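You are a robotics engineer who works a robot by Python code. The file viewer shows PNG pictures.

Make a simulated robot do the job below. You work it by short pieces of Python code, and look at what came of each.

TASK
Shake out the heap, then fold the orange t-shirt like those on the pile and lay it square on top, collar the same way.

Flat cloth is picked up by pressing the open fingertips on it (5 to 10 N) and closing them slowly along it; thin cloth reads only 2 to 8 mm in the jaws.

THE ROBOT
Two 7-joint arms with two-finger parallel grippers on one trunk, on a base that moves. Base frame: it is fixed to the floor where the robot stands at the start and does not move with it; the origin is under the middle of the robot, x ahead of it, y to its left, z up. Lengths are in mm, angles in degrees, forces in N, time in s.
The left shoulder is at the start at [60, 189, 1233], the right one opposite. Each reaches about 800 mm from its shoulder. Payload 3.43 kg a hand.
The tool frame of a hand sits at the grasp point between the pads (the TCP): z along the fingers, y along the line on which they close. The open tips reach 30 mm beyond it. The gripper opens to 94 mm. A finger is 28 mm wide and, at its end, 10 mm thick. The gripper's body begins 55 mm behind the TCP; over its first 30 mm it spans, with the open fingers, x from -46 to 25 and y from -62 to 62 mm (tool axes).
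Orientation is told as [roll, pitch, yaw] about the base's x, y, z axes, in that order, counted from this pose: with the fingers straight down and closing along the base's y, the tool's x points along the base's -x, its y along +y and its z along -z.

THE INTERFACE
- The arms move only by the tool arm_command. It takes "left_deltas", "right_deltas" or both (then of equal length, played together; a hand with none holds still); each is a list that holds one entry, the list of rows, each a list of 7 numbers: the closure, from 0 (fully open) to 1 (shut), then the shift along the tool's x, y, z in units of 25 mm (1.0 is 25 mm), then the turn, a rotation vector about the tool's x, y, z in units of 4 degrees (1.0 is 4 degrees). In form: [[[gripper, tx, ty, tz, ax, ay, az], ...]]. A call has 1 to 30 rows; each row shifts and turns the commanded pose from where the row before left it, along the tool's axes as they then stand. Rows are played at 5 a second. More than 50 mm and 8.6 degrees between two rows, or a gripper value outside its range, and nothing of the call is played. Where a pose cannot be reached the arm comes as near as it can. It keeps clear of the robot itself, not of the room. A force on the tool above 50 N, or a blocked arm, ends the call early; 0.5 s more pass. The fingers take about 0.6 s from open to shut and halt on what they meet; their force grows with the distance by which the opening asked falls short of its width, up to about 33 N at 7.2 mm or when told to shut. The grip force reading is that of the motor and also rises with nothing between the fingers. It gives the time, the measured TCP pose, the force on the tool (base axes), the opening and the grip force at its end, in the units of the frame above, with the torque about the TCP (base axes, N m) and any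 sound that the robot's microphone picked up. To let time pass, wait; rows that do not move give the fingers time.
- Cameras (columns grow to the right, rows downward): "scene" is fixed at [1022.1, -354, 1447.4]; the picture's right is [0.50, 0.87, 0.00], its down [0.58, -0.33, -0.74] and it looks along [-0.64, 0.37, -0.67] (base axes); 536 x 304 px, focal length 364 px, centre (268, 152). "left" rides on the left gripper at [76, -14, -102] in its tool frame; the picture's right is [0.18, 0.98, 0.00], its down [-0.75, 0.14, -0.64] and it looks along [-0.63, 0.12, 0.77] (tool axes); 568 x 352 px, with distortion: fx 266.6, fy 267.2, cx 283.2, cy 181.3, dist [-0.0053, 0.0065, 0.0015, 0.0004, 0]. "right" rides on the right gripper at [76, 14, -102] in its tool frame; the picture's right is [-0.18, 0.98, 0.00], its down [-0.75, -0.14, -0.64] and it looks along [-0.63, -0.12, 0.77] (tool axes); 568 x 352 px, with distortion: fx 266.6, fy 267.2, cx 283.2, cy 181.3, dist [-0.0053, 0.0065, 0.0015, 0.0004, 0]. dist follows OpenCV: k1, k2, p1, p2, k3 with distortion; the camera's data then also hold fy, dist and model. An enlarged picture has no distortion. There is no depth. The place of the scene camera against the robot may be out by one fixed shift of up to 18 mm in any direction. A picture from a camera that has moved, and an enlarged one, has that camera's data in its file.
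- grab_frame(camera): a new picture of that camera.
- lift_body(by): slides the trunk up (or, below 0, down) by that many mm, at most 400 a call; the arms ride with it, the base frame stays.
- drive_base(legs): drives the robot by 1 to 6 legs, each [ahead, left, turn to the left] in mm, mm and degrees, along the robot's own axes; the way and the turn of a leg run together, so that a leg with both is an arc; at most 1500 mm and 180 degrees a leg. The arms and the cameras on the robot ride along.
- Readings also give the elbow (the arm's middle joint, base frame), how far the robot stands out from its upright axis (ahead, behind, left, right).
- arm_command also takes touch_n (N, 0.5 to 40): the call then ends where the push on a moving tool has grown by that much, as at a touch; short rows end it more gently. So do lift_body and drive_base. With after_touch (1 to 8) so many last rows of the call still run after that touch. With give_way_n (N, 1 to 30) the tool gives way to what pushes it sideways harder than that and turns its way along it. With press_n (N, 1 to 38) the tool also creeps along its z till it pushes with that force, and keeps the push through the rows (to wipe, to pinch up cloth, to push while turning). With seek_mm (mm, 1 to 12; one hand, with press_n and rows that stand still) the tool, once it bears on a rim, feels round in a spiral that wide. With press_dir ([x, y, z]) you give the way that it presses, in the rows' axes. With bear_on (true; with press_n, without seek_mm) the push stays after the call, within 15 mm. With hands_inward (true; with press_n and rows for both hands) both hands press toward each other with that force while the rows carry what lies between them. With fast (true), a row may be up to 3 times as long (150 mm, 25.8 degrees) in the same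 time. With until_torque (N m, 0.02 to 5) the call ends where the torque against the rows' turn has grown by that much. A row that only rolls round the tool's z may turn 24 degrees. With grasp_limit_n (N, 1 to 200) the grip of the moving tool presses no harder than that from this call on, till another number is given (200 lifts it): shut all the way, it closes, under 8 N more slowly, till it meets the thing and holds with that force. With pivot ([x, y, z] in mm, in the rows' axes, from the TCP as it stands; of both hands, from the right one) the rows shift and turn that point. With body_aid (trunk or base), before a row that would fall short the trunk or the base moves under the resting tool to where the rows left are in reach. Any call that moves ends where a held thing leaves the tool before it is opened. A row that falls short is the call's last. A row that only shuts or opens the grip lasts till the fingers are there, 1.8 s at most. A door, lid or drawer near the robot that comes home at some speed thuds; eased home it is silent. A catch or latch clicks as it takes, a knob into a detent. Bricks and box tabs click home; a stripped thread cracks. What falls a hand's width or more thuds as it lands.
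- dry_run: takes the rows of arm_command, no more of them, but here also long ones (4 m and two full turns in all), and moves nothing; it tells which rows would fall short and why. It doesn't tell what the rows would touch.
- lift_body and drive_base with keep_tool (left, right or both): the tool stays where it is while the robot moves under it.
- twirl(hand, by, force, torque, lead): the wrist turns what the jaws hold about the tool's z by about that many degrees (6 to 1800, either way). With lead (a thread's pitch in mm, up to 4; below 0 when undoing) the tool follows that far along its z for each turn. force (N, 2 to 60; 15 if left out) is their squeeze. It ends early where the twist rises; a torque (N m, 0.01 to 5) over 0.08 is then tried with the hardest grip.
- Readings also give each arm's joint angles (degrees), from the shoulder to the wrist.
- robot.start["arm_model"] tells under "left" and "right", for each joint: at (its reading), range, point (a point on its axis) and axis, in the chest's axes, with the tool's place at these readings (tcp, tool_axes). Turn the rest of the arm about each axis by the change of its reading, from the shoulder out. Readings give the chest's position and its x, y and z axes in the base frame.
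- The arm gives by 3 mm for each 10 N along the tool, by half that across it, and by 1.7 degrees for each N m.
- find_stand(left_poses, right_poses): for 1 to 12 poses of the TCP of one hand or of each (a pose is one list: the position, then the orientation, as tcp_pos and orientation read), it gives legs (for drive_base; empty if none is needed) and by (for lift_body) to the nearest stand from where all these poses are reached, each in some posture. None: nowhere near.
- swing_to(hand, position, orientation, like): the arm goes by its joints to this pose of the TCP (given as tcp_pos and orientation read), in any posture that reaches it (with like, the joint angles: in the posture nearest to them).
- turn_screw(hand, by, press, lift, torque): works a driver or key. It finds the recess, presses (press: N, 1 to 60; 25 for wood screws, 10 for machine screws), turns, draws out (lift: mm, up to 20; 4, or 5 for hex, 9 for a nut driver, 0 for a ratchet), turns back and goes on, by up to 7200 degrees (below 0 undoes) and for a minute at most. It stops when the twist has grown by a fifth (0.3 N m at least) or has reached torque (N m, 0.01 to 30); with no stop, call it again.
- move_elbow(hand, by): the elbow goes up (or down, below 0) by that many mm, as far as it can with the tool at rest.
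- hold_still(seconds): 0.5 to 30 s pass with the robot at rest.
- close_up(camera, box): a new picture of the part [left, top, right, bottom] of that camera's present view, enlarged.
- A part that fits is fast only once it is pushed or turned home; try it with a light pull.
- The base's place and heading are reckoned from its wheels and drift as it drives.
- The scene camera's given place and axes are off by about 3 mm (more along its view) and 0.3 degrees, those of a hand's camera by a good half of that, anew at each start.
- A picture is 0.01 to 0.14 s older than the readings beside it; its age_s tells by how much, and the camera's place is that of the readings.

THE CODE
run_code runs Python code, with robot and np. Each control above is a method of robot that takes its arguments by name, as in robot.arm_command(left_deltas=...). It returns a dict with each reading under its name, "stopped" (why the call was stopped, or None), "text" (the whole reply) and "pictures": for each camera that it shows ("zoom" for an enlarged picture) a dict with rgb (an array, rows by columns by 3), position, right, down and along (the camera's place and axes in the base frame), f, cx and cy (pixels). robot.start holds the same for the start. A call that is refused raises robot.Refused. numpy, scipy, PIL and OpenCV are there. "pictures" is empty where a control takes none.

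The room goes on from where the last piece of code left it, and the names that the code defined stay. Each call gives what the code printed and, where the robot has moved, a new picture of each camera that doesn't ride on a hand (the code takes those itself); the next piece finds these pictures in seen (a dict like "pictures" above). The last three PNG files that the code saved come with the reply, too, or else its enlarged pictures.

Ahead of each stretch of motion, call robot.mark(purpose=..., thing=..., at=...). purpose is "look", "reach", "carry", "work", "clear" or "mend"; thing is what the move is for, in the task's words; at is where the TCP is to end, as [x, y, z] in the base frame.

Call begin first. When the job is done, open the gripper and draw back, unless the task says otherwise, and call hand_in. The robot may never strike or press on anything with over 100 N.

Request:
begin()

```text
The code runs in /workdir/runs/start0.
t: 0.0
left_tcp_pos: [495.4, 196.7, 1131.2]
left_orientation: [-0.2, 0.1, -0.4]
left_ft_force: [0.0, 0.0, 0.0]
left_torque: [0.0, 0.0, 0.0]
left_grip_width: 94.0
left_grip_force: 0.0
left_joint angles: [1.1, 29.8, 6.4, 92.3, 0.2, 51.5, -1.7]
left_elbow: [261.1, 193.0, 1479.0]
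right_tcp_pos: [301.3, -183.6, 1111.7]
right_orientation: [0.1, -0.2, -0.1]
right_ft_force: [0.0, 0.0, 0.0]
right_torque: [0.0, 0.0, 0.0]
right_grip_width: 94.0
right_grip_force: 0.1
right_joint angles: [-1.2, -6.8, 26.4, 128.6, 0.1, 31.5, 1.2]
right_elbow: [126.8, -187.0, 1529.0]
trunk travel left (down, up): [-805.0, 185.0]
robot x, y, heading: [2.2, 1.3, -0.0]
stands out: [540.0, 230.0, 260.0, 260.0]
chest position: [1.6, 0.1, 1232.9]
chest axes: [[1.0, 0.0, -0.0013], [0.0, 1.0, 0.0], [0.0013, 0.0, 1.0]]
at 0 s; pictures: scene
```

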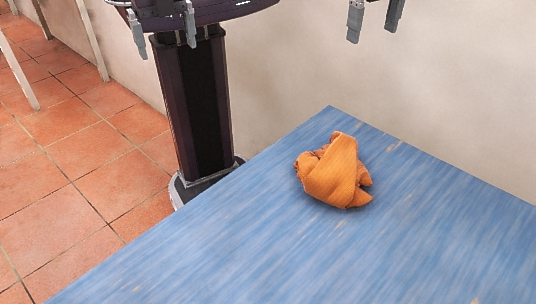

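```python
from PIL import Image
import json
def save(p,name):
    Image.fromarray(p['rgb']).save(name)
for c in ['left','right']:
    r=robot.grab_frame(camera=c)
    p=r['pictures'][c]
    save(p,c+'.png')
    print({k:v for k,v in p.items() if k!='rgb'})
print(robot.start.keys())
print(robot.start['arm_model'])
print({k:v for k,v in robot.start['pictures']['scene'].items() if k!='rgb'})
```

```text
{'position': array([ 418.9,  183.9, 1232.8]), 'right': array([-0.1755,  0.9845, -0.0035]), 'down': array([0.7561, 0.1371, 0.64  ]), 'along': array([ 0.6305,  0.1096, -0.7684]), 'f': 266.6, 'cx': 283.2, 'cy': 181.3, 'fy': 267.2, 'dist': array([-0.0053,  0.0065,  0.0015,  0.0004,  0.    ]), 'model': 'radial', 'age_s': 0.035}
{'position': array([ 225.1, -170. , 1215.2]), 'right': array([0.1866, 0.9825, 0.001 ]), 'down': array([ 0.7511, -0.1432,  0.6444]), 'along': array([ 0.6332, -0.1195, -0.7646]), 'f': 266.6, 'cx': 283.2, 'cy': 181.3, 'fy': 267.2, 'dist': array([-0.0053,  0.0065,  0.0015,  0.0004,  0.    ]), 'model': 'radial', 'age_s': 0.015}
dict_keys(['stopped', 'text', 't', 'left_tcp_pos', 'left_orientation', 'left_ft_force', 'left_torque', 'left_grip_width', 'left_grip_force', 'left_joint angles', 'left_elbow', 'right_tcp_pos', 'right_orientation', 'right_ft_force', 'right_torque', 'right_grip_width', 'right_grip_force', 'right_joint angles', 'right_elbow', 'trunk travel left (down, up)', 'robot x, y, heading', 'stands out', 'chest position', 'chest axes', 'pictures', 'arm_model'])
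{'left': {'at': [1.14, 29.83, 6.39, 92.26, 0.25, 51.51, -1.73], 'range': [[-129.0, 129.0], [-18.0, 155.0], [-26.0, 95.0], [2.0, 147.0], [-164.0, 164.0], [-115.0, 55.0], [-172.0, 172.0]], 'point': [[58.5, 188.8, -99.5], [58.4, 188.8, 0.5], [137.2, 190.3, 138.3], [258.8, 192.8, 246.1], [348.1, 194.5, 219.5], [492.2, 197.4, 105.2], [492.3, 197.2, 35.2]], 'axis': [[-0.0013, 0.0, 1.0], [-0.0199, 0.9998, 0.0], [-0.0199, 0.9998, 0.0], [-0.0199, 0.9998, 0.0], [-0.7835, -0.0156, 0.6212], [-0.0226, 0.9997, -0.0033], [-0.0014, 0.0033, 1.0]], 'slides': [False, False, False, False, False, False, False], 'tcp': [492.5, 196.7, -99.8], 'tool_axes': [[-1.0, 0.0076, -0.0015], [0.0076, 1.0, -0.0033], [0.0014, -0.0033, -1.0]]}, 'right': {'at': [-1.22, -6.84, 26.4, 128.61, 0.1, 31.52, 1.21], 'range': [[-129.0, 129.0], [-18.0, 155.0], [-26.0, 95.0], [2.0, 147.0], [-164.0, 164.0], [-115.0, 55.0], [-172.0, 172.0]], 'point': [[58.5, -188.9, -99.5], [58.4, -188.9, 0.5], [39.3, -189.3, 158.1], [124.9, -187.5, 296.2], [200.1, -185.9, 241.0], [297.3, -183.8, 84.9], [297.7, -183.7, 14.9]], 'axis': [[0.0013, 0.0, -1.0], [-0.0213, 0.9998, 0.0], [-0.0213, 0.9998, 0.0], [-0.0213, 0.9998, 0.0], [0.5283, 0.0113, -0.849], [-0.0198, 0.9998, 0.0009], [0.0067, 0.0011, -1.0]], 'slides': [False, False, False, False, False, False, False], 'tcp': [298.6, -183.6, -120.1], 'tool_axes': [[-1.0, 0.0013, -0.0067], [0.0013, 1.0, 0.0011], [0.0067, 0.0011, -1.0]]}}
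{'position': array([1022.1, -354. , 1447.4]), 'right': array([0.4993, 0.8664, 0.    ]), 'down': array([ 0.5787, -0.3335, -0.7443]), 'along': array([-0.6448,  0.3716, -0.6679]), 'f': 363.8, 'cx': 268.0, 'cy': 152.0, 'age_s': 0.039}
at 0 s; pictures: left.png, right.png
```

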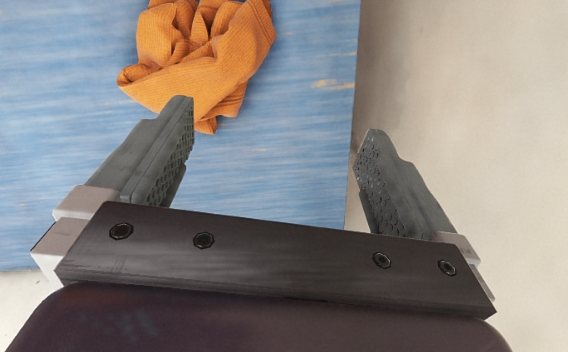

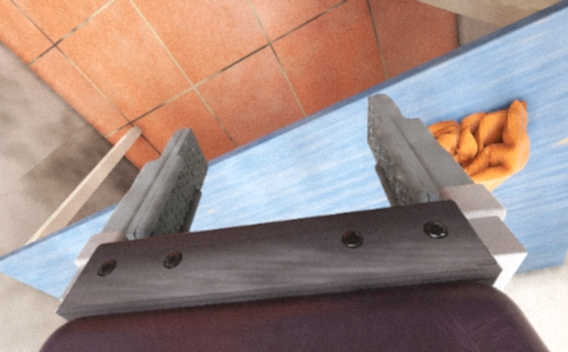

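```python
import cv2
def ray(p,u,v):
    if 'dist' in p and p.get('dist') is not None:
        K=np.array([[p['f'],0,p['cx']],[0,p.get('fy',p['f']),p['cy']],[0,0,1]])
        x,y=cv2.undistortPoints(np.array([[[u,v]]],dtype=float),K,np.array(p['dist']))[0,0]
    else:
        x=(u-p['cx'])/p['f']; y=(v-p['cy'])/p.get('fy',p['f'])
    d=x*np.array(p['right'])+y*np.array(p['down'])+np.array(p['along'])
    return np.array(p['position'],float), d/np.linalg.norm(d)
def onz(p,u,v,z):
    o,d=ray(p,u,v); t=(z-o[2])/d[2]; return o+t*d
def proj(p,X):
    X=np.atleast_2d(np.array(X,float))-np.array(p['position'])
    x=X@np.array(p['right']);y=X@np.array(p['down']);z=X@np.array(p['along'])
    x=x/z;y=y/z
    if 'dist' in p and p.get('dist') is not None:
        k1,k2,p1,p2,k3=p['dist']; r2=x*x+y*y
        rad=1+k1*r2+k2*r2*r2+k3*r2**3
        x,y=x*rad+2*p1*x*y+p2*(r2+2*x*x), y*rad+p1*(r2+2*y*y)+2*p2*x*y
    return np.stack([x*p['f']+p['cx'],y*p.get('fy',p['f'])+p['cy']],-1), z
def tri(obs):
    A=np.zeros((3,3));b=np.zeros(3)
    rs=[ray(*o) for o in obs]
    for o,d in rs:
        M=np.eye(3)-np.outer(d,d);A+=M;b+=M@o
    X=np.linalg.solve(A,b)
    return X,[float(np.linalg.norm(np.cross(X-o,d))) for o,d in rs]
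S=robot.grab_frame(camera='scene')['pictures']['scene']
L=robot.grab_frame(camera='left')['pictures']['left']
Rr=robot.grab_frame(camera='right')['pictures']['right']
for z in [700,720,740,760,780,800,850]:
    print(z,'scene corner',onz(S,329,105,z).round(),'edge',onz(S,48,302,z).round(),'edge2',onz(S,535,206,z).round())
    print('   L edge',onz(L,360,2,z).round(),onz(L,345,225,z).round(),'far',onz(L,2,270,z).round())
    print('   R edge',onz(Rr,0,258,z).round(),onz(Rr,210,163,z).round(),onz(Rr,555,5,z).round(),'far',onz(Rr,60,300,z).round(),onz(Rr,565,260,z).round())
z=robot.close_up(camera='scene',box=[270,110,400,230])
save(z['pictures']['zoom'],'z.png')
```

```text
700 scene corner [191. 378. 700.] edge [ 479. -576.  700.] edge2 [837. 566. 700.]
   L edge [450. 318. 700.] [991. 473. 700.] far [1442. -663.  700.]
   R edge [  799. -1233.   700.] [ 563. -412.  700.] [367. 251. 700.] far [ 1093. -1248.   700.] [1163.  610.  700.]
720 scene corner [213. 358. 720.] edge [ 494. -570.  720.] edge2 [842. 541. 720.]
   L edge [449. 313. 720.] [969. 462. 720.] far [1403. -631.  720.]
   R edge [  777. -1191.   720.] [ 550. -402.  720.] [362. 235. 720.] far [ 1059. -1206.   720.] [1127.  580.  720.]
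740 scene corner [235. 339. 740.] edge [ 508. -564.  740.] edge2 [847. 517. 740.]
   L edge [448. 308. 740.] [948. 451. 740.] far [1365. -599.  740.]
   R edge [  755. -1150.   740.] [ 537. -393.  740.] [356. 218. 740.] far [ 1026. -1164.   740.] [1090.  550.  740.]
760 scene corner [258. 319. 760.] edge [ 523. -558.  760.] edge2 [852. 492. 760.]
   L edge [447. 303. 760.] [926. 440. 760.] far [1327. -568.  760.]
   R edge [  732. -1109.   760.] [ 523. -384.  760.] [351. 202. 760.] far [  992. -1122.   760.] [1054.  519.  760.]
780 scene corner [280. 300. 780.] edge [ 537. -552.  780.] edge2 [857. 467. 780.]
   L edge [445. 298. 780.] [905. 429. 780.] far [1288. -536.  780.]
   R edge [  710. -1068.   780.] [ 510. -374.  780.] [345. 186. 780.] far [  958. -1080.   780.] [1017.  489.  780.]
800 scene corner [302. 280. 800.] edge [ 552. -546.  800.] edge2 [862. 443. 800.]
   L edge [444. 293. 800.] [883. 418. 800.] far [1250. -504.  800.]
   R edge [  688. -1026.   800.] [ 497. -365.  800.] [340. 169. 800.] far [  925. -1039.   800.] [981. 459. 800.]
850 scene corner [358. 231. 850.] edge [ 588. -532.  850.] edge2 [874. 381. 850.]
   L edge [441. 280. 850.] [830. 391. 850.] far [1154. -425.  850.]
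   R edge [ 632. -923.  850.] [ 464. -341.  850.] [326. 128. 850.] far [ 840. -934.  850.] [890. 383. 850.]
at 0 s; pictures: z.png
```

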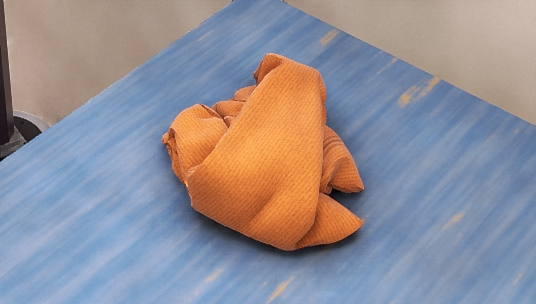

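```python
def topview(p,z,x0,x1,y0,y1,s=2.0,grid=100):
    # image: up=+x, left=+y
    xs=np.arange(x1,x0,-s); ys=np.arange(y1,y0,-s)
    X,Y=np.meshgrid(xs,ys,indexing='ij')
    P=np.stack([X.ravel(),Y.ravel(),np.full(X.size,z)],-1)
    uv,d=proj(p,P)
    uv[d<=1]=-10
    # reject far-off rays
    Q=P-np.array(p['position']); rr=np.hypot(Q@p['right'],Q@p['down'])/np.maximum(d,1e-3)
    uv[rr>1.6]=-10
    m=uv.reshape(X.shape+(2,)).astype(np.float32)
    im=cv2.remap(p['rgb'],m[...,0],m[...,1],cv2.INTER_CUBIC)
    im=np.ascontiguousarray(im)
    if grid:
        for x in np.arange(np.ceil(x0/grid)*grid,x1,grid):
            r=int(round((x1-x)/s)); 
            ov=im.copy(); cv2.line(ov,(0,r),(im.shape[1],r),(255,255,255),1); im=cv2.addWeighted(ov,.3,im,.7,0)
            cv2.putText(im,str(int(x)),(2,r-2),0,0.35,(255,255,0),1)
        for y in np.arange(np.ceil(y0/grid)*grid,y1,grid):
            c=int(round((y1-y)/s)); 
            ov=im.copy(); cv2.line(ov,(c,0),(c,im.shape[0]),(255,255,255),1); im=cv2.addWeighted(ov,.3,im,.7,0)
            cv2.putText(im,str(int(y)),(c+2,10),0,0.35,(255,255,0),1)
    return im
for n,p in [('S',S),('L',L),('R',Rr)]:
    Image.fromarray(topview(p,810,0,1600,-1400,800,2.5,200)).save('t%s.png'%n)
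```

```text
at 0 s; pictures: tS.png, tL.png, tR.png
```

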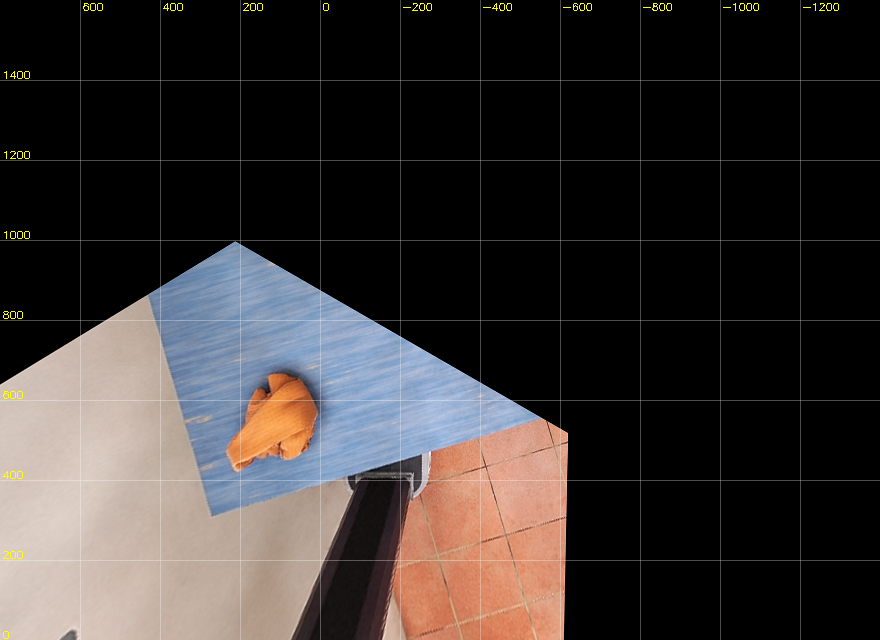

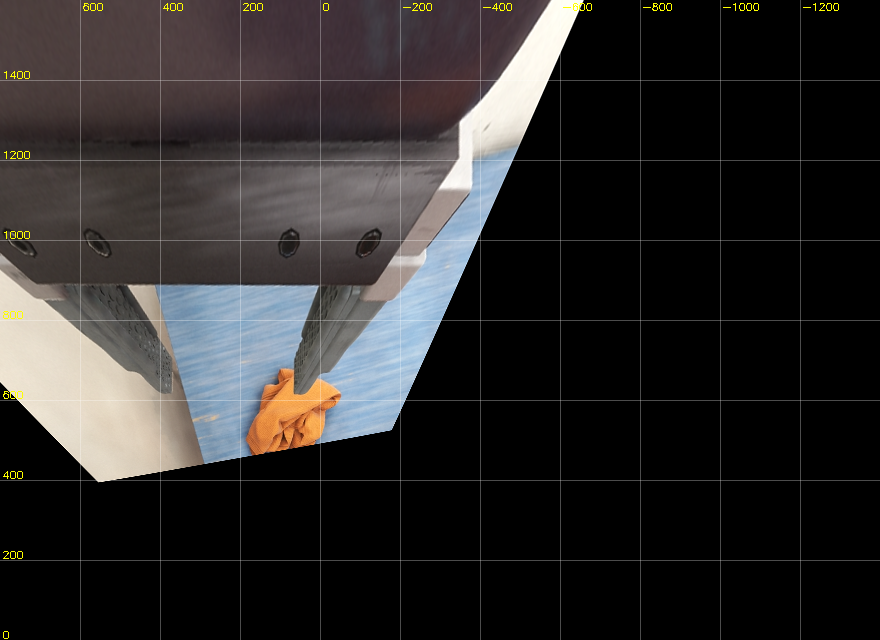

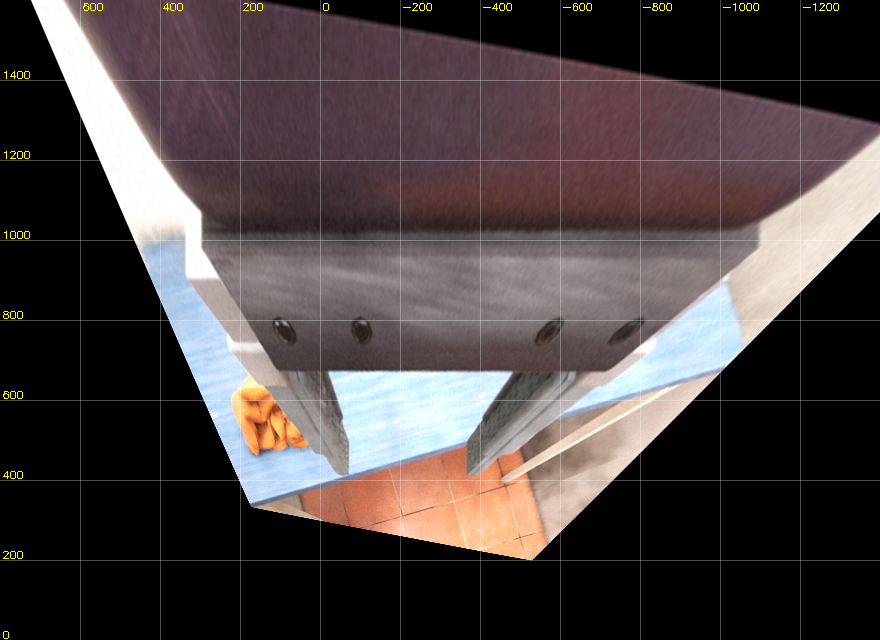

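```python
print('floor/wall L',[onz(S,u,v,0).round() for u,v in [(55,37),(110,80),(160,115)]])
print('floor/wall R',[onz(Rr,u,v,0).round() for u,v in [(5,46),(60,95),(105,140),(458,20),(460,45)]])
z=robot.close_up(camera='left',box=[100,0,300,140]); save(z['pictures']['zoom'],'zl.png')
z=robot.close_up(camera='right',box=[400,80,568,200]); save(z['pictures']['zoom'],'zr.png')
z=robot.close_up(camera='scene',box=[0,0,280,220]); save(z['pictures']['zoom'],'zs.png')
print({k:v for k,v in z['pictures']['zoom'].items() if k!='rgb'})
```

```text
floor/wall L [array([-2725.,  -455.,     0.]), array([-1692.,  -184.,     0.]), array([-1060.,     8.,     0.])]
floor/wall R [array([  289., -1361.,     0.]), array([  515., -1289.,     0.]), array([  774., -1231.,     0.]), array([542., 474.,   0.]), array([639., 503.,   0.])]
{'position': array([1022.1, -354. , 1447.4]), 'right': array([0.4993, 0.8664, 0.    ]), 'down': array([ 0.5787, -0.3335, -0.7443]), 'along': array([-0.6448,  0.3716, -0.6679]), 'f': 502.7, 'cx': 370.3, 'cy': 210.0, 'age_s': 0.039}
at 0 s; pictures: zl.png, zr.png, zs.png
```

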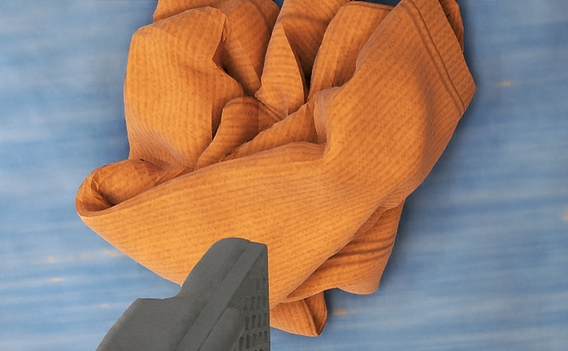

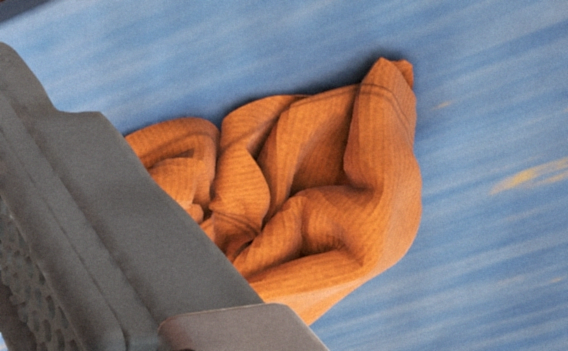

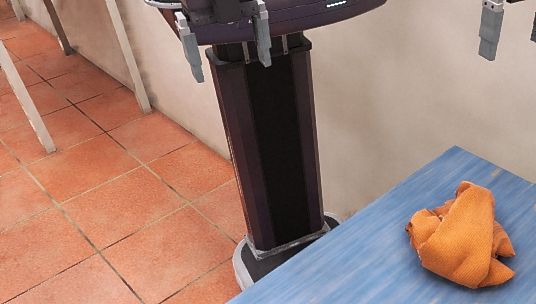

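```python
from scipy.spatial.transform import Rotation as Rot
TH=np.radians(16.4)
RT=np.array([[np.cos(TH),-np.sin(TH),0],[np.sin(TH),np.cos(TH),0],[0,0,1]])
def B(u,v=None,z=None):
    if v is None: return RT@np.array(u,float)
    return RT@np.array([u,v,z],float)
def T(p): return RT.T@np.array(p,float)
def tcam(p):
    q=dict(p)
    for k in ['position','right','down','along']: q[k]=RT.T@np.array(p[k],float)
    return q
def cam(c): return tcam(robot.grab_frame(camera=c)['pictures'][c])
def zoom(c,box): return tcam(robot.close_up(camera=c,box=[int(b) for b in box])['pictures']['zoom'])
ST=robot.start
def upd(r):
    global ST
    ST=r; return r
robot.mark(purpose='reach',thing='the heap',at=B(605,-23,1131).round().tolist())
r=upd(robot.drive_base(legs=[[138,-203,16.4]]))
print(r['text'])
L=cam('left');Rr=cam('right');save(L,'left.png');save(Rr,'right.png')
```

```text
t: 2.2
left_tcp_pos: [590.7, 142.0, 1130.7]
left_orientation: [-0.1, 0.2, 15.3]
left_ft_force: [-0.4, 0.0, -0.2]
left_torque: [-0.01, -0.07, 0.01]
left_grip_width: 94.0
left_grip_force: 0.0
left_joint angles: [1.1, 29.9, 6.4, 92.1, 0.2, 51.6, -1.7]
left_elbow: [365.1, 75.0, 1477.9]
right_tcp_pos: [507.5, -277.2, 1110.9]
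right_orientation: [0.1, -0.1, 15.7]
right_ft_force: [-0.4, 0.2, 0.1]
right_torque: [-0.03, -0.04, 0.01]
right_grip_width: 94.0
right_grip_force: 0.1
right_joint angles: [-1.1, -6.7, 26.4, 128.5, 0.1, 31.6, 1.1]
right_elbow: [340.0, -327.0, 1529.0]
trunk travel left (down, up): [-805.0, 185.0]
robot x, y, heading: [164.5, -182.8, 15.9]
stands out: [540.0, 260.0, 260.0, 260.0]
chest position: [168.8, -181.9, 1232.8]
chest axes: [[0.9623, 0.2721, -0.0021], [-0.2721, 0.9623, 0.0008], [0.0023, -0.0002, 1.0]]
at 2 s; pictures: scene, left.png, right.png
```

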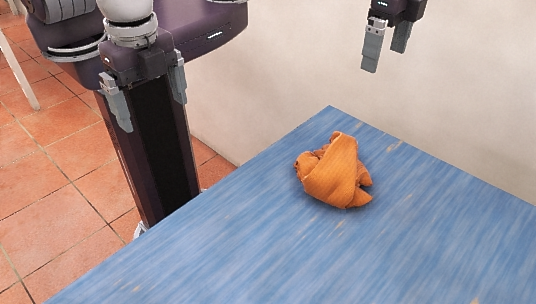

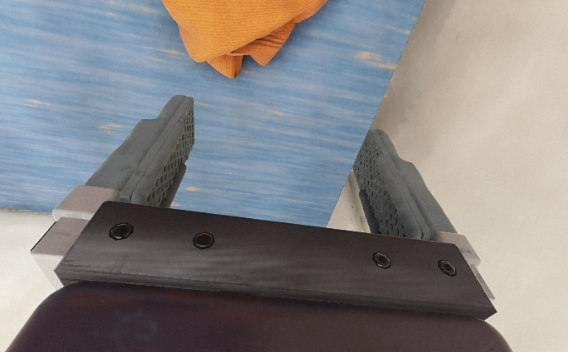

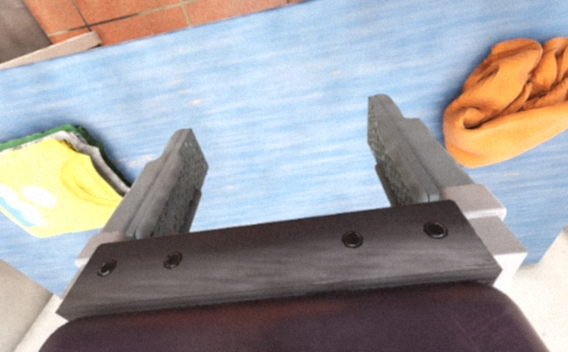

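```python
z=zoom('right',[0,110,160,250]); save(z,'zp.png'); ZP0=z
Image.fromarray(topview(z,840,450,1000,-1150,-600,0.8,50)).save('tp.png')
z=zoom('right',[420,20,568,180]); save(z,'zr.png')
S=cam('scene')
for zz in [790,800,810,820,830]:
    print(zz,'S',onz(S,329,105,zz).round(),onz(S,48,302,zz).round(),'R',onz(Rr,2,69,zz).round(),onz(Rr,290,4,zz).round(),'L',onz(L,424,2,zz).round(),onz(L,328,222,zz).round(),onz(L,2,208,zz).round())
```

```text
790 S [361. 196. 790.] [ 367. -681.  790.] R [ 376. -842.  790.] [ 380. -395.  790.] L [542. 156. 790.] [1003.  147.  790.] [1082. -623.  790.]
800 S [369. 183. 800.] [ 375. -680.  800.] R [ 375. -831.  800.] [ 379. -395.  800.] L [542. 151. 800.] [992. 143. 800.] [1070. -609.  800.]
810 S [377. 171. 810.] [ 383. -679.  810.] R [ 374. -821.  810.] [ 378. -395.  810.] L [541. 147. 810.] [981. 139. 810.] [1057. -596.  810.]
820 S [385. 158. 820.] [ 391. -678.  820.] R [ 373. -810.  820.] [ 377. -395.  820.] L [541. 142. 820.] [971. 135. 820.] [1045. -583.  820.]
830 S [393. 146. 830.] [ 398. -678.  830.] R [ 372. -800.  830.] [ 376. -395.  830.] L [541. 138. 830.] [960. 130. 830.] [1032. -570.  830.]
at 2 s; pictures: zp.png, tp.png, zr.png
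```

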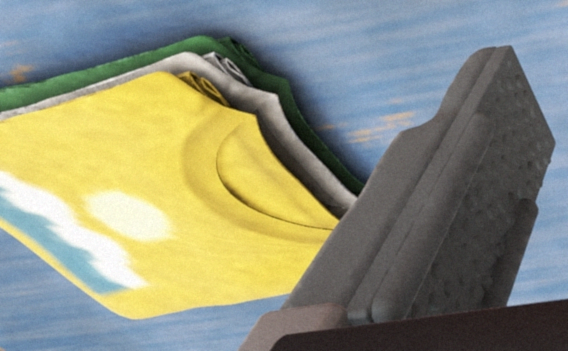

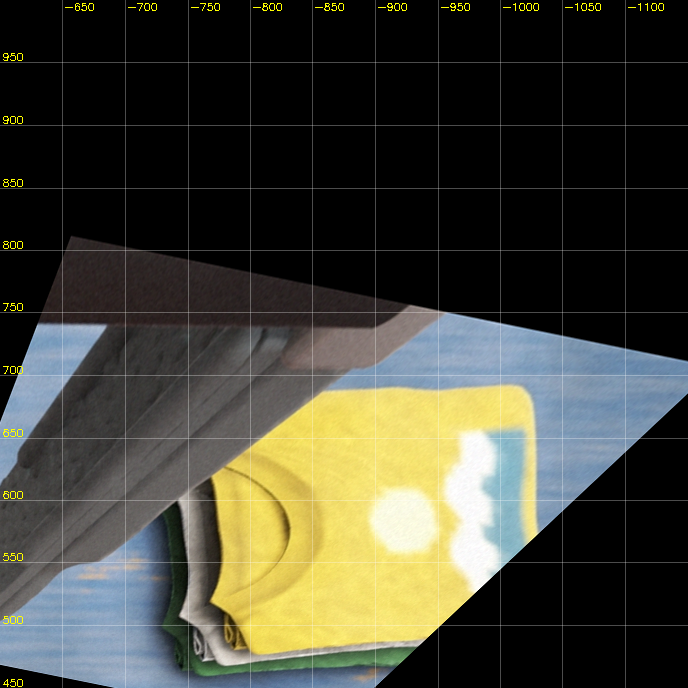

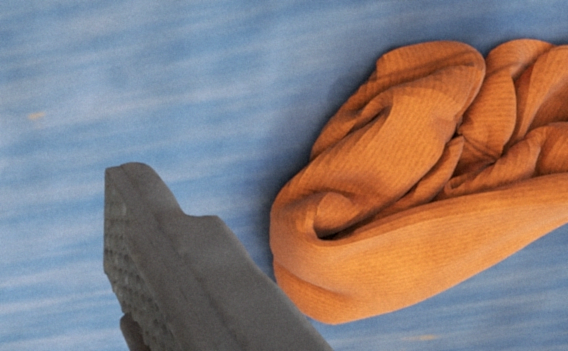

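```python
z1=zoom('scene',[285,125,385,215]); save(z1,'a.png')
z2=zoom('left',[150,0,340,90]); save(z2,'b.png')
z3=zoom('right',[40,115,135,200]); save(z3,'c.png')
print(z1['rgb'].shape,z2['rgb'].shape,z3['rgb'].shape)
```

```text
(304, 536, 3) (351, 568, 3) (351, 568, 3)
at 2 s; pictures: a.png, b.png, c.png
```

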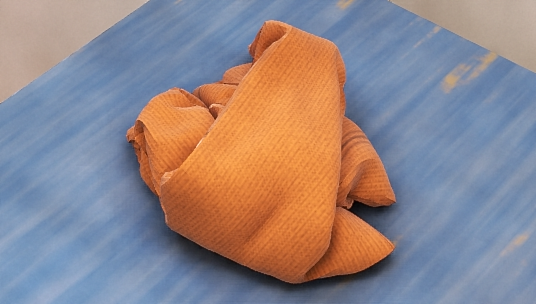

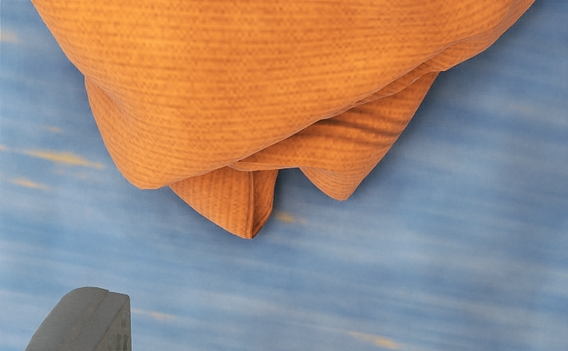

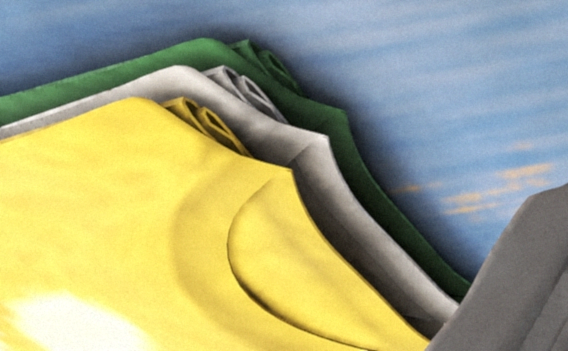

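```python
dist=np.array([-0.0053,0.0065,0.0015,0.0004,0.])
L0=tcam({'position':[418.9,183.9,1232.8],'right':[-0.1755,0.9845,-0.0035],'down':[0.7561,0.1371,0.64],'along':[0.6305,0.1096,-0.7684],'f':266.6,'cx':283.2,'cy':181.3,'fy':267.2,'dist':dist})
R0=tcam({'position':[225.1,-170.,1215.2],'right':[0.1866,0.9825,0.001],'down':[0.7511,-0.1432,0.6444],'along':[0.6332,-0.1195,-0.7646],'f':266.6,'cx':283.2,'cy':181.3,'fy':267.2,'dist':dist})
# table marks
print('mark',tri([(L0,335,84),(L,368,57)]), tri([(L0,335,84),(S,392,148)]))
# corner points at the far side
print('tipA',tri([(z2,250,238),(z1,396,245)]), tri([(L0,214,133),(z1,396,245)]))
print('tipB',tri([(z2,345,199),(z1,394,203)]), tri([(L0,237,116),(z1,394,203)]))
print('hem',tri([(R0,517,99),(z1,266,21)]),tri([(L0,276,37),(z1,340,60)]),tri([(L0,276,37),(R0,528,112)]))
print('right fold',tri([(L0,117,82),(z1,165,175)]),tri([(L0,117,82),(Rr,444,125)]))
for X in [(495,50,870),(520,40,880)]:
    print(X,proj(L0,X)[0],proj(R0,X)[0],proj(z1,X)[0])
im=Image.open('zl.png'); print(im.size)
print(z1['f'],z1['cx'],z1['cy'],z2['f'],z2['cx'],z2['cy'])
```

```text
mark (array([639.73762742, 130.24969662, 728.32447152]), [5.250981415905258, 5.2509814159051285]) (array([615.81898641, 123.26393645, 809.00463799]), [2.4815476590306744, 2.4815476590306544])
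tipA (array([678.21277652, -90.27608519, 837.89004855]), [5.803994435688243, 5.803994435688415]) (array([674.53512498, -83.24185818, 828.9610409 ]), [6.927023251583115, 6.927023251582973])
tipB (array([654.42913135, -47.46295145, 826.84969801]), [4.446055123794334, 4.446055123794421]) (array([650.98735084, -40.25598308, 818.55983629]), [5.146573347818599, 5.146573347818607])
hem (array([482.99283786,  27.57689496, 833.47667105]), [16.478311786886568, 16.478311786886565]) (array([541.48156186,  43.95804127, 833.44119003]), [10.845007263118804, 10.8450072631187]) (array([533.34824731,  41.05610658, 803.70465936]), [6.182915965158486, 6.182915965158592])
right fold (array([ 554.72747514, -174.37462163,  878.95992173]), [2.0248101539783927, 2.024810153978269]) (array([ 564.20645662, -194.74564772,  853.10823306]), [3.977987787214741, 3.9779877872144884])
(495, 50, 870) [[281.2379922    7.09634604]] [[568.58929142 111.82095628]] [[286.55052435  -6.91828431]]
(520, 40, 880) [[275.16522241  34.24424358]] [[562.9734568  132.59137206]] [[308.03037262   2.29381225]]
(568, 351)
1228.9 41.7 91.2 794.9 398.3 545.3
at 2 s; pictures: none, as the robot has not moved
```

```python
R0m=np.diag([-1.,1,-1])
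def ori2R(o): return Rot.from_euler('xyz',o,degrees=True).as_matrix()@R0m
def R2ori(R): return Rot.from_matrix(R@R0m).as_euler('xyz',degrees=True)
def pose(h,r=None):
    r=r or ST
    return T(r[h+'_tcp_pos']), RT.T@ori2R(r[h+'_orientation'])
def mark_pts(p,pts,col=(255,0,0),im=None,rad=2):
    im=np.ascontiguousarray(p['rgb'].copy()) if im is None else im
    uv,_=proj(p,pts)
    for u,v in uv: cv2.circle(im,(int(round(u)),int(round(v))),rad,col,-1)
    return im
def tips(h):
    P,R=pose(h); w=ST[h+'_grip_width']/2
    return [P+R@np.array([x,s*y,30]) for s in (1,-1) for x in (-7,7) for y in (w,w+10)]
za=zoom('scene',[340,0,440,85]); zb=zoom('scene',[90,50,200,140])
Image.fromarray(mark_pts(za,tips('left'))).save('a.png')
Image.fromarray(mark_pts(zb,tips('right'))).save('b.png')
Image.fromarray(mark_pts(L,tips('left'))).save('c.png')
print(pose('left'),pose('right'))
```

```text
(array([ 606.75925163,  -30.55651417, 1130.7       ]), array([[-0.99980962,  0.01919132, -0.00352351],
       [ 0.01919733,  0.99981431, -0.001678  ],
       [ 0.00349065, -0.00174532, -0.99999238]])) (array([ 408.58679024, -409.21012309, 1110.9       ]), array([[-0.99992385,  0.01221394,  0.00176652],
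       [ 0.01221698,  0.99992388,  0.00172388],
       [-0.00174533,  0.00174533, -0.99999695]]))
at 2 s; pictures: a.png, b.png, c.png
```

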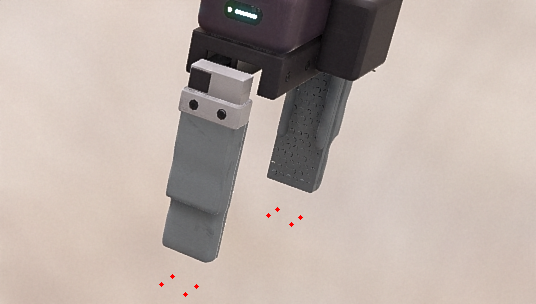

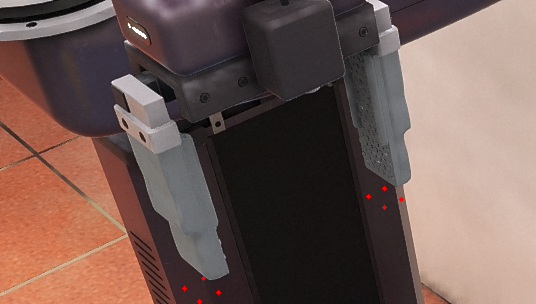

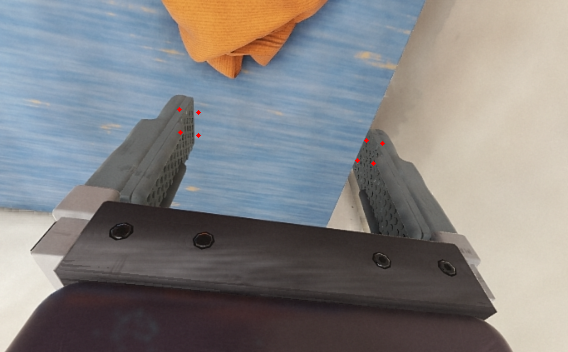

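```python
from scipy.optimize import least_squares
def tp(h,x,y,z=30):
    P,R=pose(h); return P+R@np.array([x,y,z])
CAL=[(za,tp('left',12,-56),(163,247)),(za,tp('left',-12,-56),(207,262)),(za,tp('left',14,48),(268,178)),(za,tp('left',-14,48),(313,192)),
     (zb,tp('right',12,-56),(178,268)),(zb,tp('right',-12,-56),(210,279)),(zb,tp('right',14,48),(366,168)),(zb,tp('right',-14,48),(398,186))]
def res(s):
    out=[]
    for p,X,uv in CAL:
        q=dict(p);q['position']=p['position']+s
        out+=list(proj(q,X)[0][0]-np.array(uv))
    return np.array(out+list(s*0.15))
o=least_squares(res,np.zeros(3));print(o.x,res(o.x).round(1))
SSH=o.x
def sh(p):
    q=dict(p);q['position']=p['position']+SSH;return q
print('mark',tri([(L0,335,84),(sh(S),392,148)]),tri([(L,368,57),(sh(S),392,148)]))
print('tipA',tri([(z2,250,238),(sh(z1),396,245)]), tri([(L0,214,133),(sh(z1),396,245)]))
print('tipB',tri([(z2,345,199),(sh(z1),394,203)]), tri([(L0,237,116),(sh(z1),394,203)]))
print('hem',tri([(R0,517,99),(sh(z1),266,21)]),tri([(L0,276,37),(sh(z1),340,60)]))
for zz in [790,800,810]:
    print(zz,'S',onz(sh(S),329,105,zz).round(),onz(sh(S),48,302,zz).round())
```

```text
[ -1.43766188  -3.43768397 -15.4636346 ] [  2.5   4.   -0.9   6.1   1.6   5.    2.5   8.    1.8 -13.5  -3.8  -1.9
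  -1.8  -4.6  -1.4  -0.8  -0.2  -0.5  -2.3]
mark (array([617.41719088, 122.72356579, 794.73045235]), [1.837151008504777, 1.8371510085047154]) (array([620.8670252 , 100.82298567, 809.6010703 ]), [2.6053975102873417, 2.605397510287294])
tipA (array([679.99615072, -93.59730776, 825.00359576]), [2.564005899630599, 2.5640058996306054]) (array([677.09232462, -88.56448776, 818.40850376]), [3.6336736333926476, 3.633673633392588])
tipB (array([655.79368465, -49.50653107, 812.57906159]), [1.155407134383201, 1.15540713438306]) (array([653.33232998, -44.74503889, 806.9764024 ]), [1.797502042411177, 1.7975020424112604])
hem (array([484.94896324,  25.68489227, 824.91806707]), [10.084623596781974, 10.084623596781801]) (array([542.21518282,  41.85592709, 818.36266939]), [8.267376134839989, 8.26737613483999])
790 S [372. 173. 790.] [ 378. -683.  790.]
800 S [380. 161. 800.] [ 386. -682.  800.]
810 S [388. 148. 810.] [ 393. -681.  810.]
at 2 s; pictures: none, as the robot has not moved
```

```python
from scipy.spatial.transform import Slerp
def Rtool(yaw=0,pitch=0,roll=0):
    # table frame; pitch>0 tips the fingers forward (+u before yaw); roll about the tool z
    return Rot.from_euler('z',yaw,degrees=True).as_matrix()@Rot.from_euler('y',-pitch,degrees=True).as_matrix()@R0m@Rot.from_euler('z',roll,degrees=True).as_matrix()
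GR={'left':0.0,'right':0.0}
def rows_from(h,poses,start=None):
    P,R=start or pose(h); rows=[]
    for Q,Sx,g in poses:
        d=R.T@(np.array(Q,float)-P)/25.; a=np.degrees(Rot.from_matrix(R.T@Sx).as_rotvec())/4.
        rows.append([float(np.clip(g,0,1))]+d.tolist()+a.tolist()); P,R=np.array(Q,float),Sx
    return rows
def path(h,keys,n=None,step=40,ang=7,smooth=True,ease=True):
    # keys: list of (pos,R or None,grip or None); returns n poses along a rounded path
    P,R=pose(h); g=GR[h]
    Ps=[P];Rs=[R];Gs=[g]
    for k in keys:
        Ps.append(np.array(k[0],float) if k[0] is not None else Ps[-1]); Rs.append(k[1] if len(k)>1 and k[1] is not None else Rs[-1]); Gs.append(k[2] if len(k)>2 and k[2] is not None else Gs[-1])
    c=[0]
    for i in range(1,len(Ps)):
        c.append(c[-1]+max(np.linalg.norm(Ps[i]-Ps[i-1])/step,np.degrees(Rot.from_matrix(Rs[i-1].T@Rs[i]).magnitude())/ang,1e-3))
    c=np.array(c)
    if n is None: n=max(2,int(np.ceil(c[-1]+(1 if ease else 0))))
    if ease and n>=4:
        w=np.ones(n);w[0]=w[-1]=0.5
    else: w=np.ones(n)
    t=np.minimum(np.cumsum(w)/w.sum()*c[-1],c[-1])
    Ps=np.array(Ps)
    if smooth and len(Ps)>2:
        from scipy.interpolate import PchipInterpolator
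        Q=PchipInterpolator(c,Ps)(t)
    else: Q=np.stack([np.interp(t,c,Ps[:,i]) for i in range(3)],-1)
    RR=Slerp(c,Rot.from_matrix(np.array(Rs)))(t).as_matrix(); G=np.interp(t,c,Gs)
    return [(Q[i],RR[i],G[i]) for i in range(n)]
def brief(r):
    s='t %.1f stop %s'%(r['t'],r['stopped'])
    for h in ('left','right'):
        P,R=pose(h,r); s+='\n %s P %s z-axis %s y-axis %s F %s w %.1f gf %.1f J %s'%(h,P.round(1),R[:,2].round(2),R[:,1].round(2),T(r[h+'_ft_force']).round(1),r[h+'_grip_width'],r[h+'_grip_force'],np.round(r[h+'_joint angles']).astype(int).tolist())
    extra=[l for l in r['text'].split('\n') if not any(l.startswith(k) for k in ('t:','left_','right_','chest','stands','robot x','trunk'))]
    s+='\n chest %s %s'%(T(r['chest position']).round(),extra)
    print(s)
def play(left=None,right=None,dry=False,quiet=False,**kw):
    seq={h:p for h,p in (('left',left),('right',right)) if p}
    n=max(len(p) for p in seq.values())
    for h in seq: seq[h]=list(seq[h])+[seq[h][-1]]*(n-len(seq[h]))
    rows={h:rows_from(h,seq[h]) for h in seq}
    if dry:
        for h in rows:
            if n>30:
                idx=np.unique(np.linspace(0,n-1,30).round().astype(int)); rows[h]=rows_from(h,[seq[h][i] for i in idx])
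        r=robot.dry_run(**{h+'_deltas':[rows[h]] for h in rows}); print(r['text']); return r
    for i in range(0,n,30):
        r=upd(robot.arm_command(**{h+'_deltas':[rows[h][i:i+30]] for h in rows},**kw))
        for h in rows: GR[h]=rows[h][i:i+30][-1][0]
        if r['stopped']: break
    if not quiet: brief(r)
    return r
def both(kl,kr,**kw):
    n=max(len(path('left',kl,**kw)),len(path('right',kr,**kw)))
    return dict(left=path('left',kl,n=n,**kw),right=path('right',kr,n=n,**kw))
def mk(purpose,thing,at): robot.mark(purpose=purpose,thing=thing,at=B(at).round().tolist())
def scam(): return sh(cam('scene'))
def szoom(box): return sh(zoom('scene',box))
pl=path('left',[((490,25,990),Rtool(0,0),0.3)])
play(left=pl,dry=True)
mk('reach','hem of the orange t-shirt in the heap',(490,25,990))
play(left=pl)
L=cam('left');save(L,'left.png')
z=zoom('left',[140,0,424,176]);save(z,'a.png')
```

```text
every row is in reach
t 4.7 stop None
 left P [488.2  25.2 991.1] z-axis [ 0. -0. -1.] y-axis [ 0.  1. -0.] F [-0.1 -0.1  0. ] w 65.9 gf 0.1 J [11, 27, 24, 114, 0, 15, -11]
 right P [ 407.5 -408.  1111.4] z-axis [ 0. -0. -1.] y-axis [ 0.01  1.   -0.  ] F [-0.1  0.2  0. ] w 94.0 gf 0.1 J [-1, -7, 26, 128, 0, 32, 1]
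 chest [ 109. -221. 1233.] ["left joints allow a turn about the tool's z of: [160.0, -180.0]"]
at 5 s; pictures: scene, left.png, a.png
```

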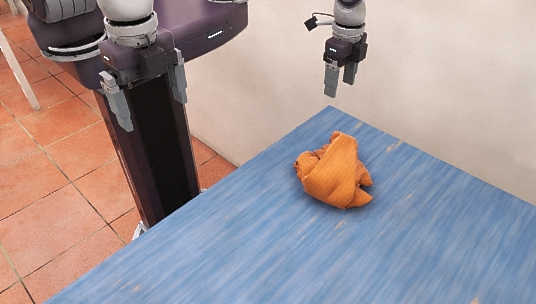

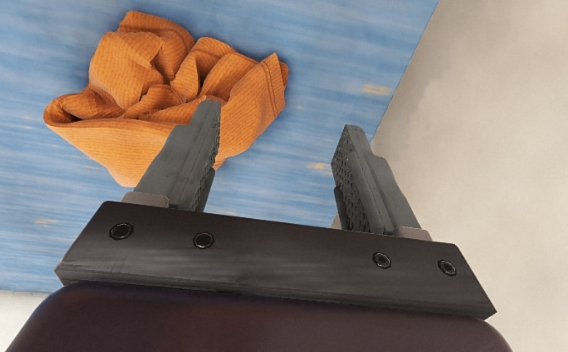

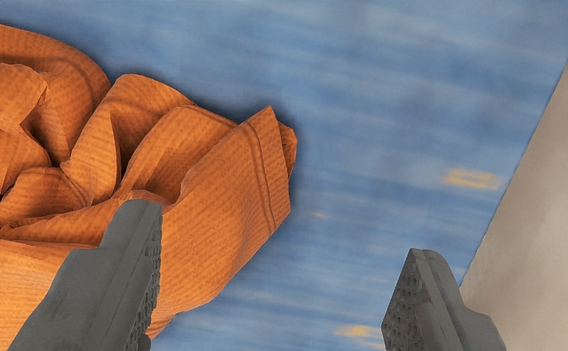

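```python
L1=L; zl=z
print('mark',tri([(L0,335,84),(L1,375,90)]))
print('hem far',tri([(L0,276,37),(zl,290,211)]))
print('hem near',tri([(R0,517,99),(zl,270,105)]),tri([(sh(z1),266,21),(zl,270,105)]))
print('second',tri([(R0,527,102),(zl,295,130)]))
za=szoom([305,120,375,170]); 
X=tri([(L0,276,37),(zl,290,211)])[0]; Y=tri([(R0,517,99),(zl,270,105)])[0]
Image.fromarray(mark_pts(za,[X,Y])).save('a.png')
zb=zoom('left',[40,0,300,140]);save(zb,'b.png')
```

```text
mark (array([504.9479399 ,  85.70723247, 958.16489804]), [50.25885149596544, 50.25885149596553])
hem far (array([537.81793305,  36.72196455, 804.77390409]), [0.14018177341299115, 0.14018177341302734])
hem near (array([479.87644845,  16.07985356, 821.94844239]), [0.21677706318513543, 0.21677706318521575]) (array([484.05696779,  21.44513342, 834.8947718 ]), [9.069152553799196, 9.069152553799295])
second (array([489.06336664,  28.88121347, 824.60376492]), [1.0807204176763365, 1.0807204176762382])
at 5 s; pictures: a.png, b.png
```

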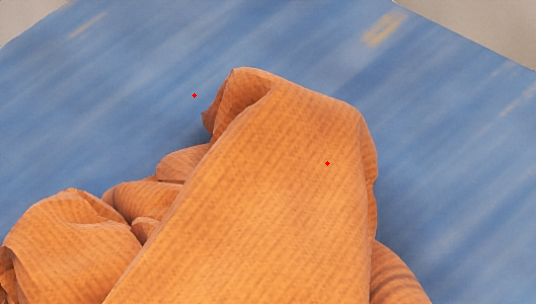

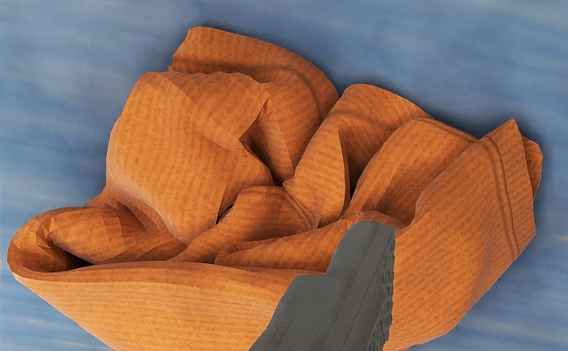

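```python
zB=zoom('left',[100,0,220,75]);save(zB,'a.png')
zA=zoom('left',[185,30,305,115]);save(zA,'b.png')
zR=zoom('right',[470,25,568,95]);save(zR,'c.png')
```

```text
at 5 s; pictures: a.png, b.png, c.png
```

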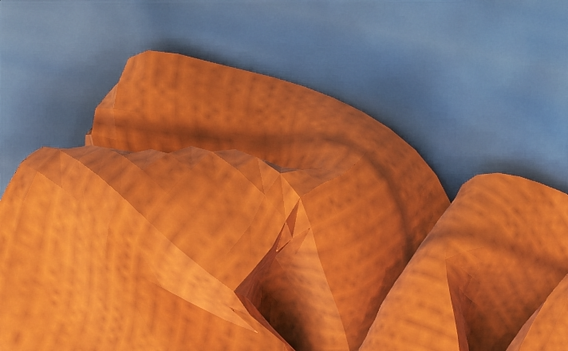

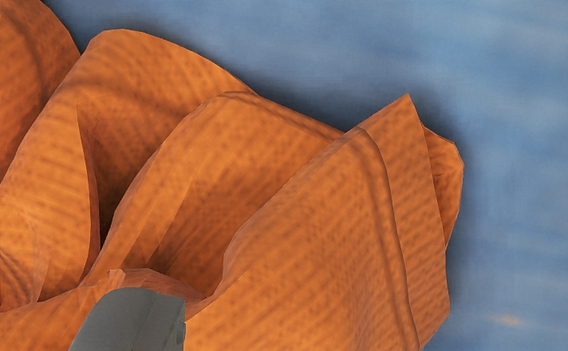

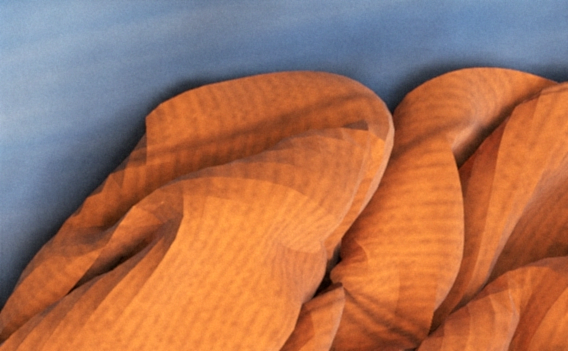

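```python
print('B',tri([(zB,133,57),(zR,147,118)]),tri([(zB,146,51),(zR,147,118)]),tri([(zB,133,57),(zR,162,102)]))
print('dip',tri([(zB,452,202),(zR,394,118)]))
print('ridge',tri([(zB,292,172),(zR,378,135)]))
print('lump',tri([(zB,237,292),(zR,326,255)]),tri([(zB,45,148),(zR,183,197)]))
zs=szoom([285,140,345,200]); 
Bc=tri([(zB,133,57),(zR,147,118)])[0]
Image.fromarray(mark_pts(zs,[Bc])).save('a.png')
print(Rr['position'],L1['position'])
```

```text
B (array([ 480.37247235, -124.31971042,  805.14524501]), [5.347007956796952, 5.347007956797009]) (array([ 480.2396529 , -122.86806442,  802.94979131]), [6.265799206877786, 6.2657992068776]) (array([ 477.96460404, -122.77938921,  807.29991135]), [3.4369388363141433, 3.436938836314286])
dip (array([492.79134757, -60.93874838, 811.08355313]), [4.261585234960348, 4.261585234960444])
ridge (array([486.2817196 , -83.86140323, 835.84762415]), [4.272144478180997, 4.272144478180961])
lump (array([509.85099551, -93.80283413, 844.92169392]), [6.97019674640478, 6.970196746404592]) (array([ 491.95072212, -129.07848201,  835.20655401]), [5.496456621041423, 5.4964566210416015])
[ 332.2013225  -394.96370888 1214.6       ] [ 411.28216259   11.86055384 1092.8       ]
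at 5 s; pictures: a.png
```

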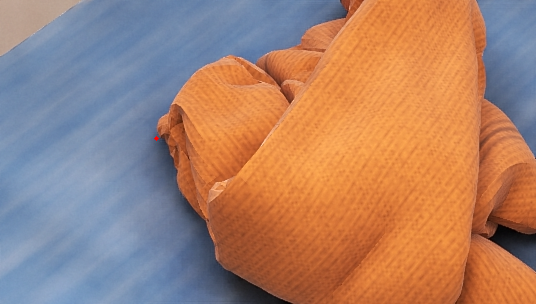

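```python
def r0(u,v): return (R0,387.2+u*.341,80+v*.341)
def l0(u,v): return (L0,87+u*226/568,v*140/351)
print('stitch at seam',tri([r0(361,84),(zA,350,130)]))
for a in [(352,120),(346,160),(345,178)]:
    best=min(((tri([r0(*a),(zA,*b)]),b) for b in [(320,152),(300,168),(280,188),(260,208),(240,230),(228,250),(222,275),(215,295)]),key=lambda t:t[0][1][0])
    print(a,best)
zs=szoom([305,120,375,170])
for a in [(236,68),(228,80),(205,112),(272,88),(240,115),(215,140)]:
    best=min(((tri([(zs,*a),(zA,*b)]),b) for b in [(408,95),(380,112),(350,130),(320,152),(300,168),(280,188),(260,208),(240,230),(228,250),(222,275),(215,295)]),key=lambda t:t[0][1][0])
    print('S',a,best)
print('lower fold',tri([r0(279,113),(zA,222,95)]), tri([r0(355,84),(zA,345,130)]))
im=Image.fromarray(R0img) if 'R0img' in globals() else None
zc=zoom('left',[200,40,295,150]);save(zc,'a.png')
```

```text
stitch at seam (array([488.57059114,   4.26148181, 827.47143497]), [0.22398501326826467, 0.22398501326806225])
(352, 120) ((array([498.38624453,  -8.42792574, 842.10861044]), [1.3694083455283066, 1.369408345528278]), (280, 188))
(346, 160) ((array([510.04916598, -18.05188569, 855.59220122]), [0.20979371204427613, 0.20979371204417077]), (228, 250))
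(345, 178) ((array([519.60059475, -19.90739315, 858.33816163]), [0.2942931979707596, 0.29429319797082953]), (215, 295))
S (236, 68) ((array([514.56677343, -16.30702968, 874.4475913 ]), [2.5769868626078583, 2.5769868626078827]), (215, 295))
S (228, 80) ((array([514.99869526, -18.11485169, 869.97552638]), [0.6184522689247631, 0.6184522689246222]), (215, 295))
S (205, 112) ((array([504.14592074, -13.09561878, 844.05560681]), [0.06150930528122534, 0.06150930528128408]), (260, 208))
S (272, 88) ((array([523.76055686, -13.61763675, 866.29874951]), [8.947585476481676, 8.947585476481779]), (215, 295))
S (240, 115) ((array([522.35088494, -19.25476942, 856.24910958]), [1.8087491194946876, 1.8087491194948095]), (215, 295))
S (215, 140) ((array([513.15471897, -17.75554526, 836.88130418]), [0.49992346021703604, 0.4999234602169959]), (240, 230))
lower fold (array([491.68728541, -28.45627703, 818.42406655]), [3.087934105941302, 3.087934105941381]) (array([489.54218522,   3.09221571, 824.63966039]), [0.3064893674465594, 0.306489367446541])
at 5 s; pictures: a.png
```

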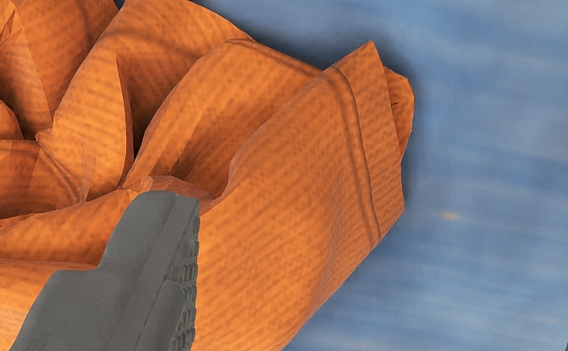

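```python
mk('reach','hem corner of the orange t-shirt',(497,6,856))
play(left=path('left',[((497,3,900),Rtool(8,0),0.33),((498,5,856),Rtool(10,0),0.33)],step=30))
L=cam('left');save(L,'a.png')
P,R=pose('left')
play(left=[(P,R,g) for g in (0.55,0.8,1,1)])
z=zoom('left',[170,40,400,183]);save(z,'b.png')
save(szoom([280,90,400,200]),'c.png')
```

```text
t 6.4 stop None
 left P [498.1   5.5 855.6] z-axis [-0.01  0.   -1.  ] y-axis [-0.18  0.98  0.  ] F [-0.4  0.   0.1] w 63.2 gf 0.1 J [7, 50, 30, 98, -2, 3, 6]
 right P [ 407.4 -407.9 1111.4] z-axis [ 0. -0. -1.] y-axis [ 0.01  1.   -0.  ] F [0.1 0.3 0. ] w 94.0 gf 0.1 J [-1, -7, 26, 129, 0, 32, 1]
 chest [ 109. -221. 1233.] ["left joints allow a turn about the tool's z of: [340.0, -330.0]"]
t 12.7 stop None
 left P [498.1   4.9 856.6] z-axis [-0. -0. -1.] y-axis [-0.18  0.98 -0.  ] F [-0.1 -0.1  0.1] w 6.2 gf 33.0 J [7, 50, 30, 98, 2, 3, 2]
 right P [ 407.4 -407.9 1111.4] z-axis [ 0. -0. -1.] y-axis [ 0.01  1.   -0.  ] F [0.2 0.2 0.2] w 94.0 gf 0.1 J [-1, -7, 26, 129, 0, 32, 1]
 chest [ 109. -221. 1233.] ["left joints allow a turn about the tool's z of: [340.0, -330.0]"]
at 14 s; pictures: scene, a.png, b.png, c.png
```

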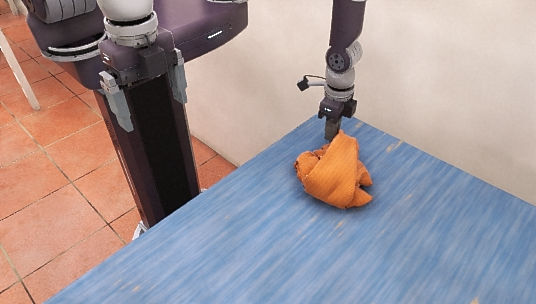

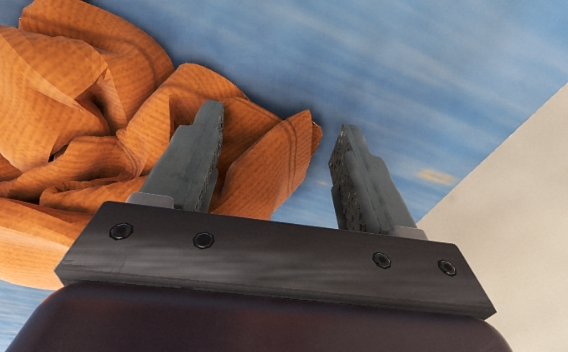

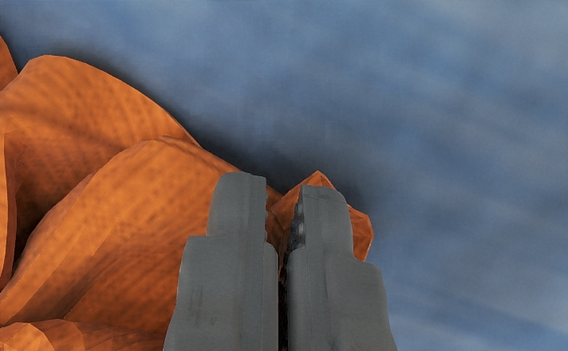

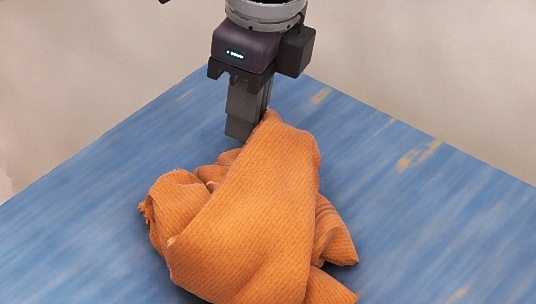

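```python
for top,pit in [((560,-40,1500),75),((600,-40,1520),80),((600,-40,1450),60)]:
    pl=path('left',[((505,0,1000),Rtool(5,5),1),(top,Rtool(0,pit),1)])
    print(top,len(pl)); play(left=pl,dry=True)
```

```text
(560, -40, 1500) 18
every row is in reach
(600, -40, 1520) 18
every row is in reach
(600, -40, 1450) 17
every row is in reach
at 18 s; pictures: scene
```

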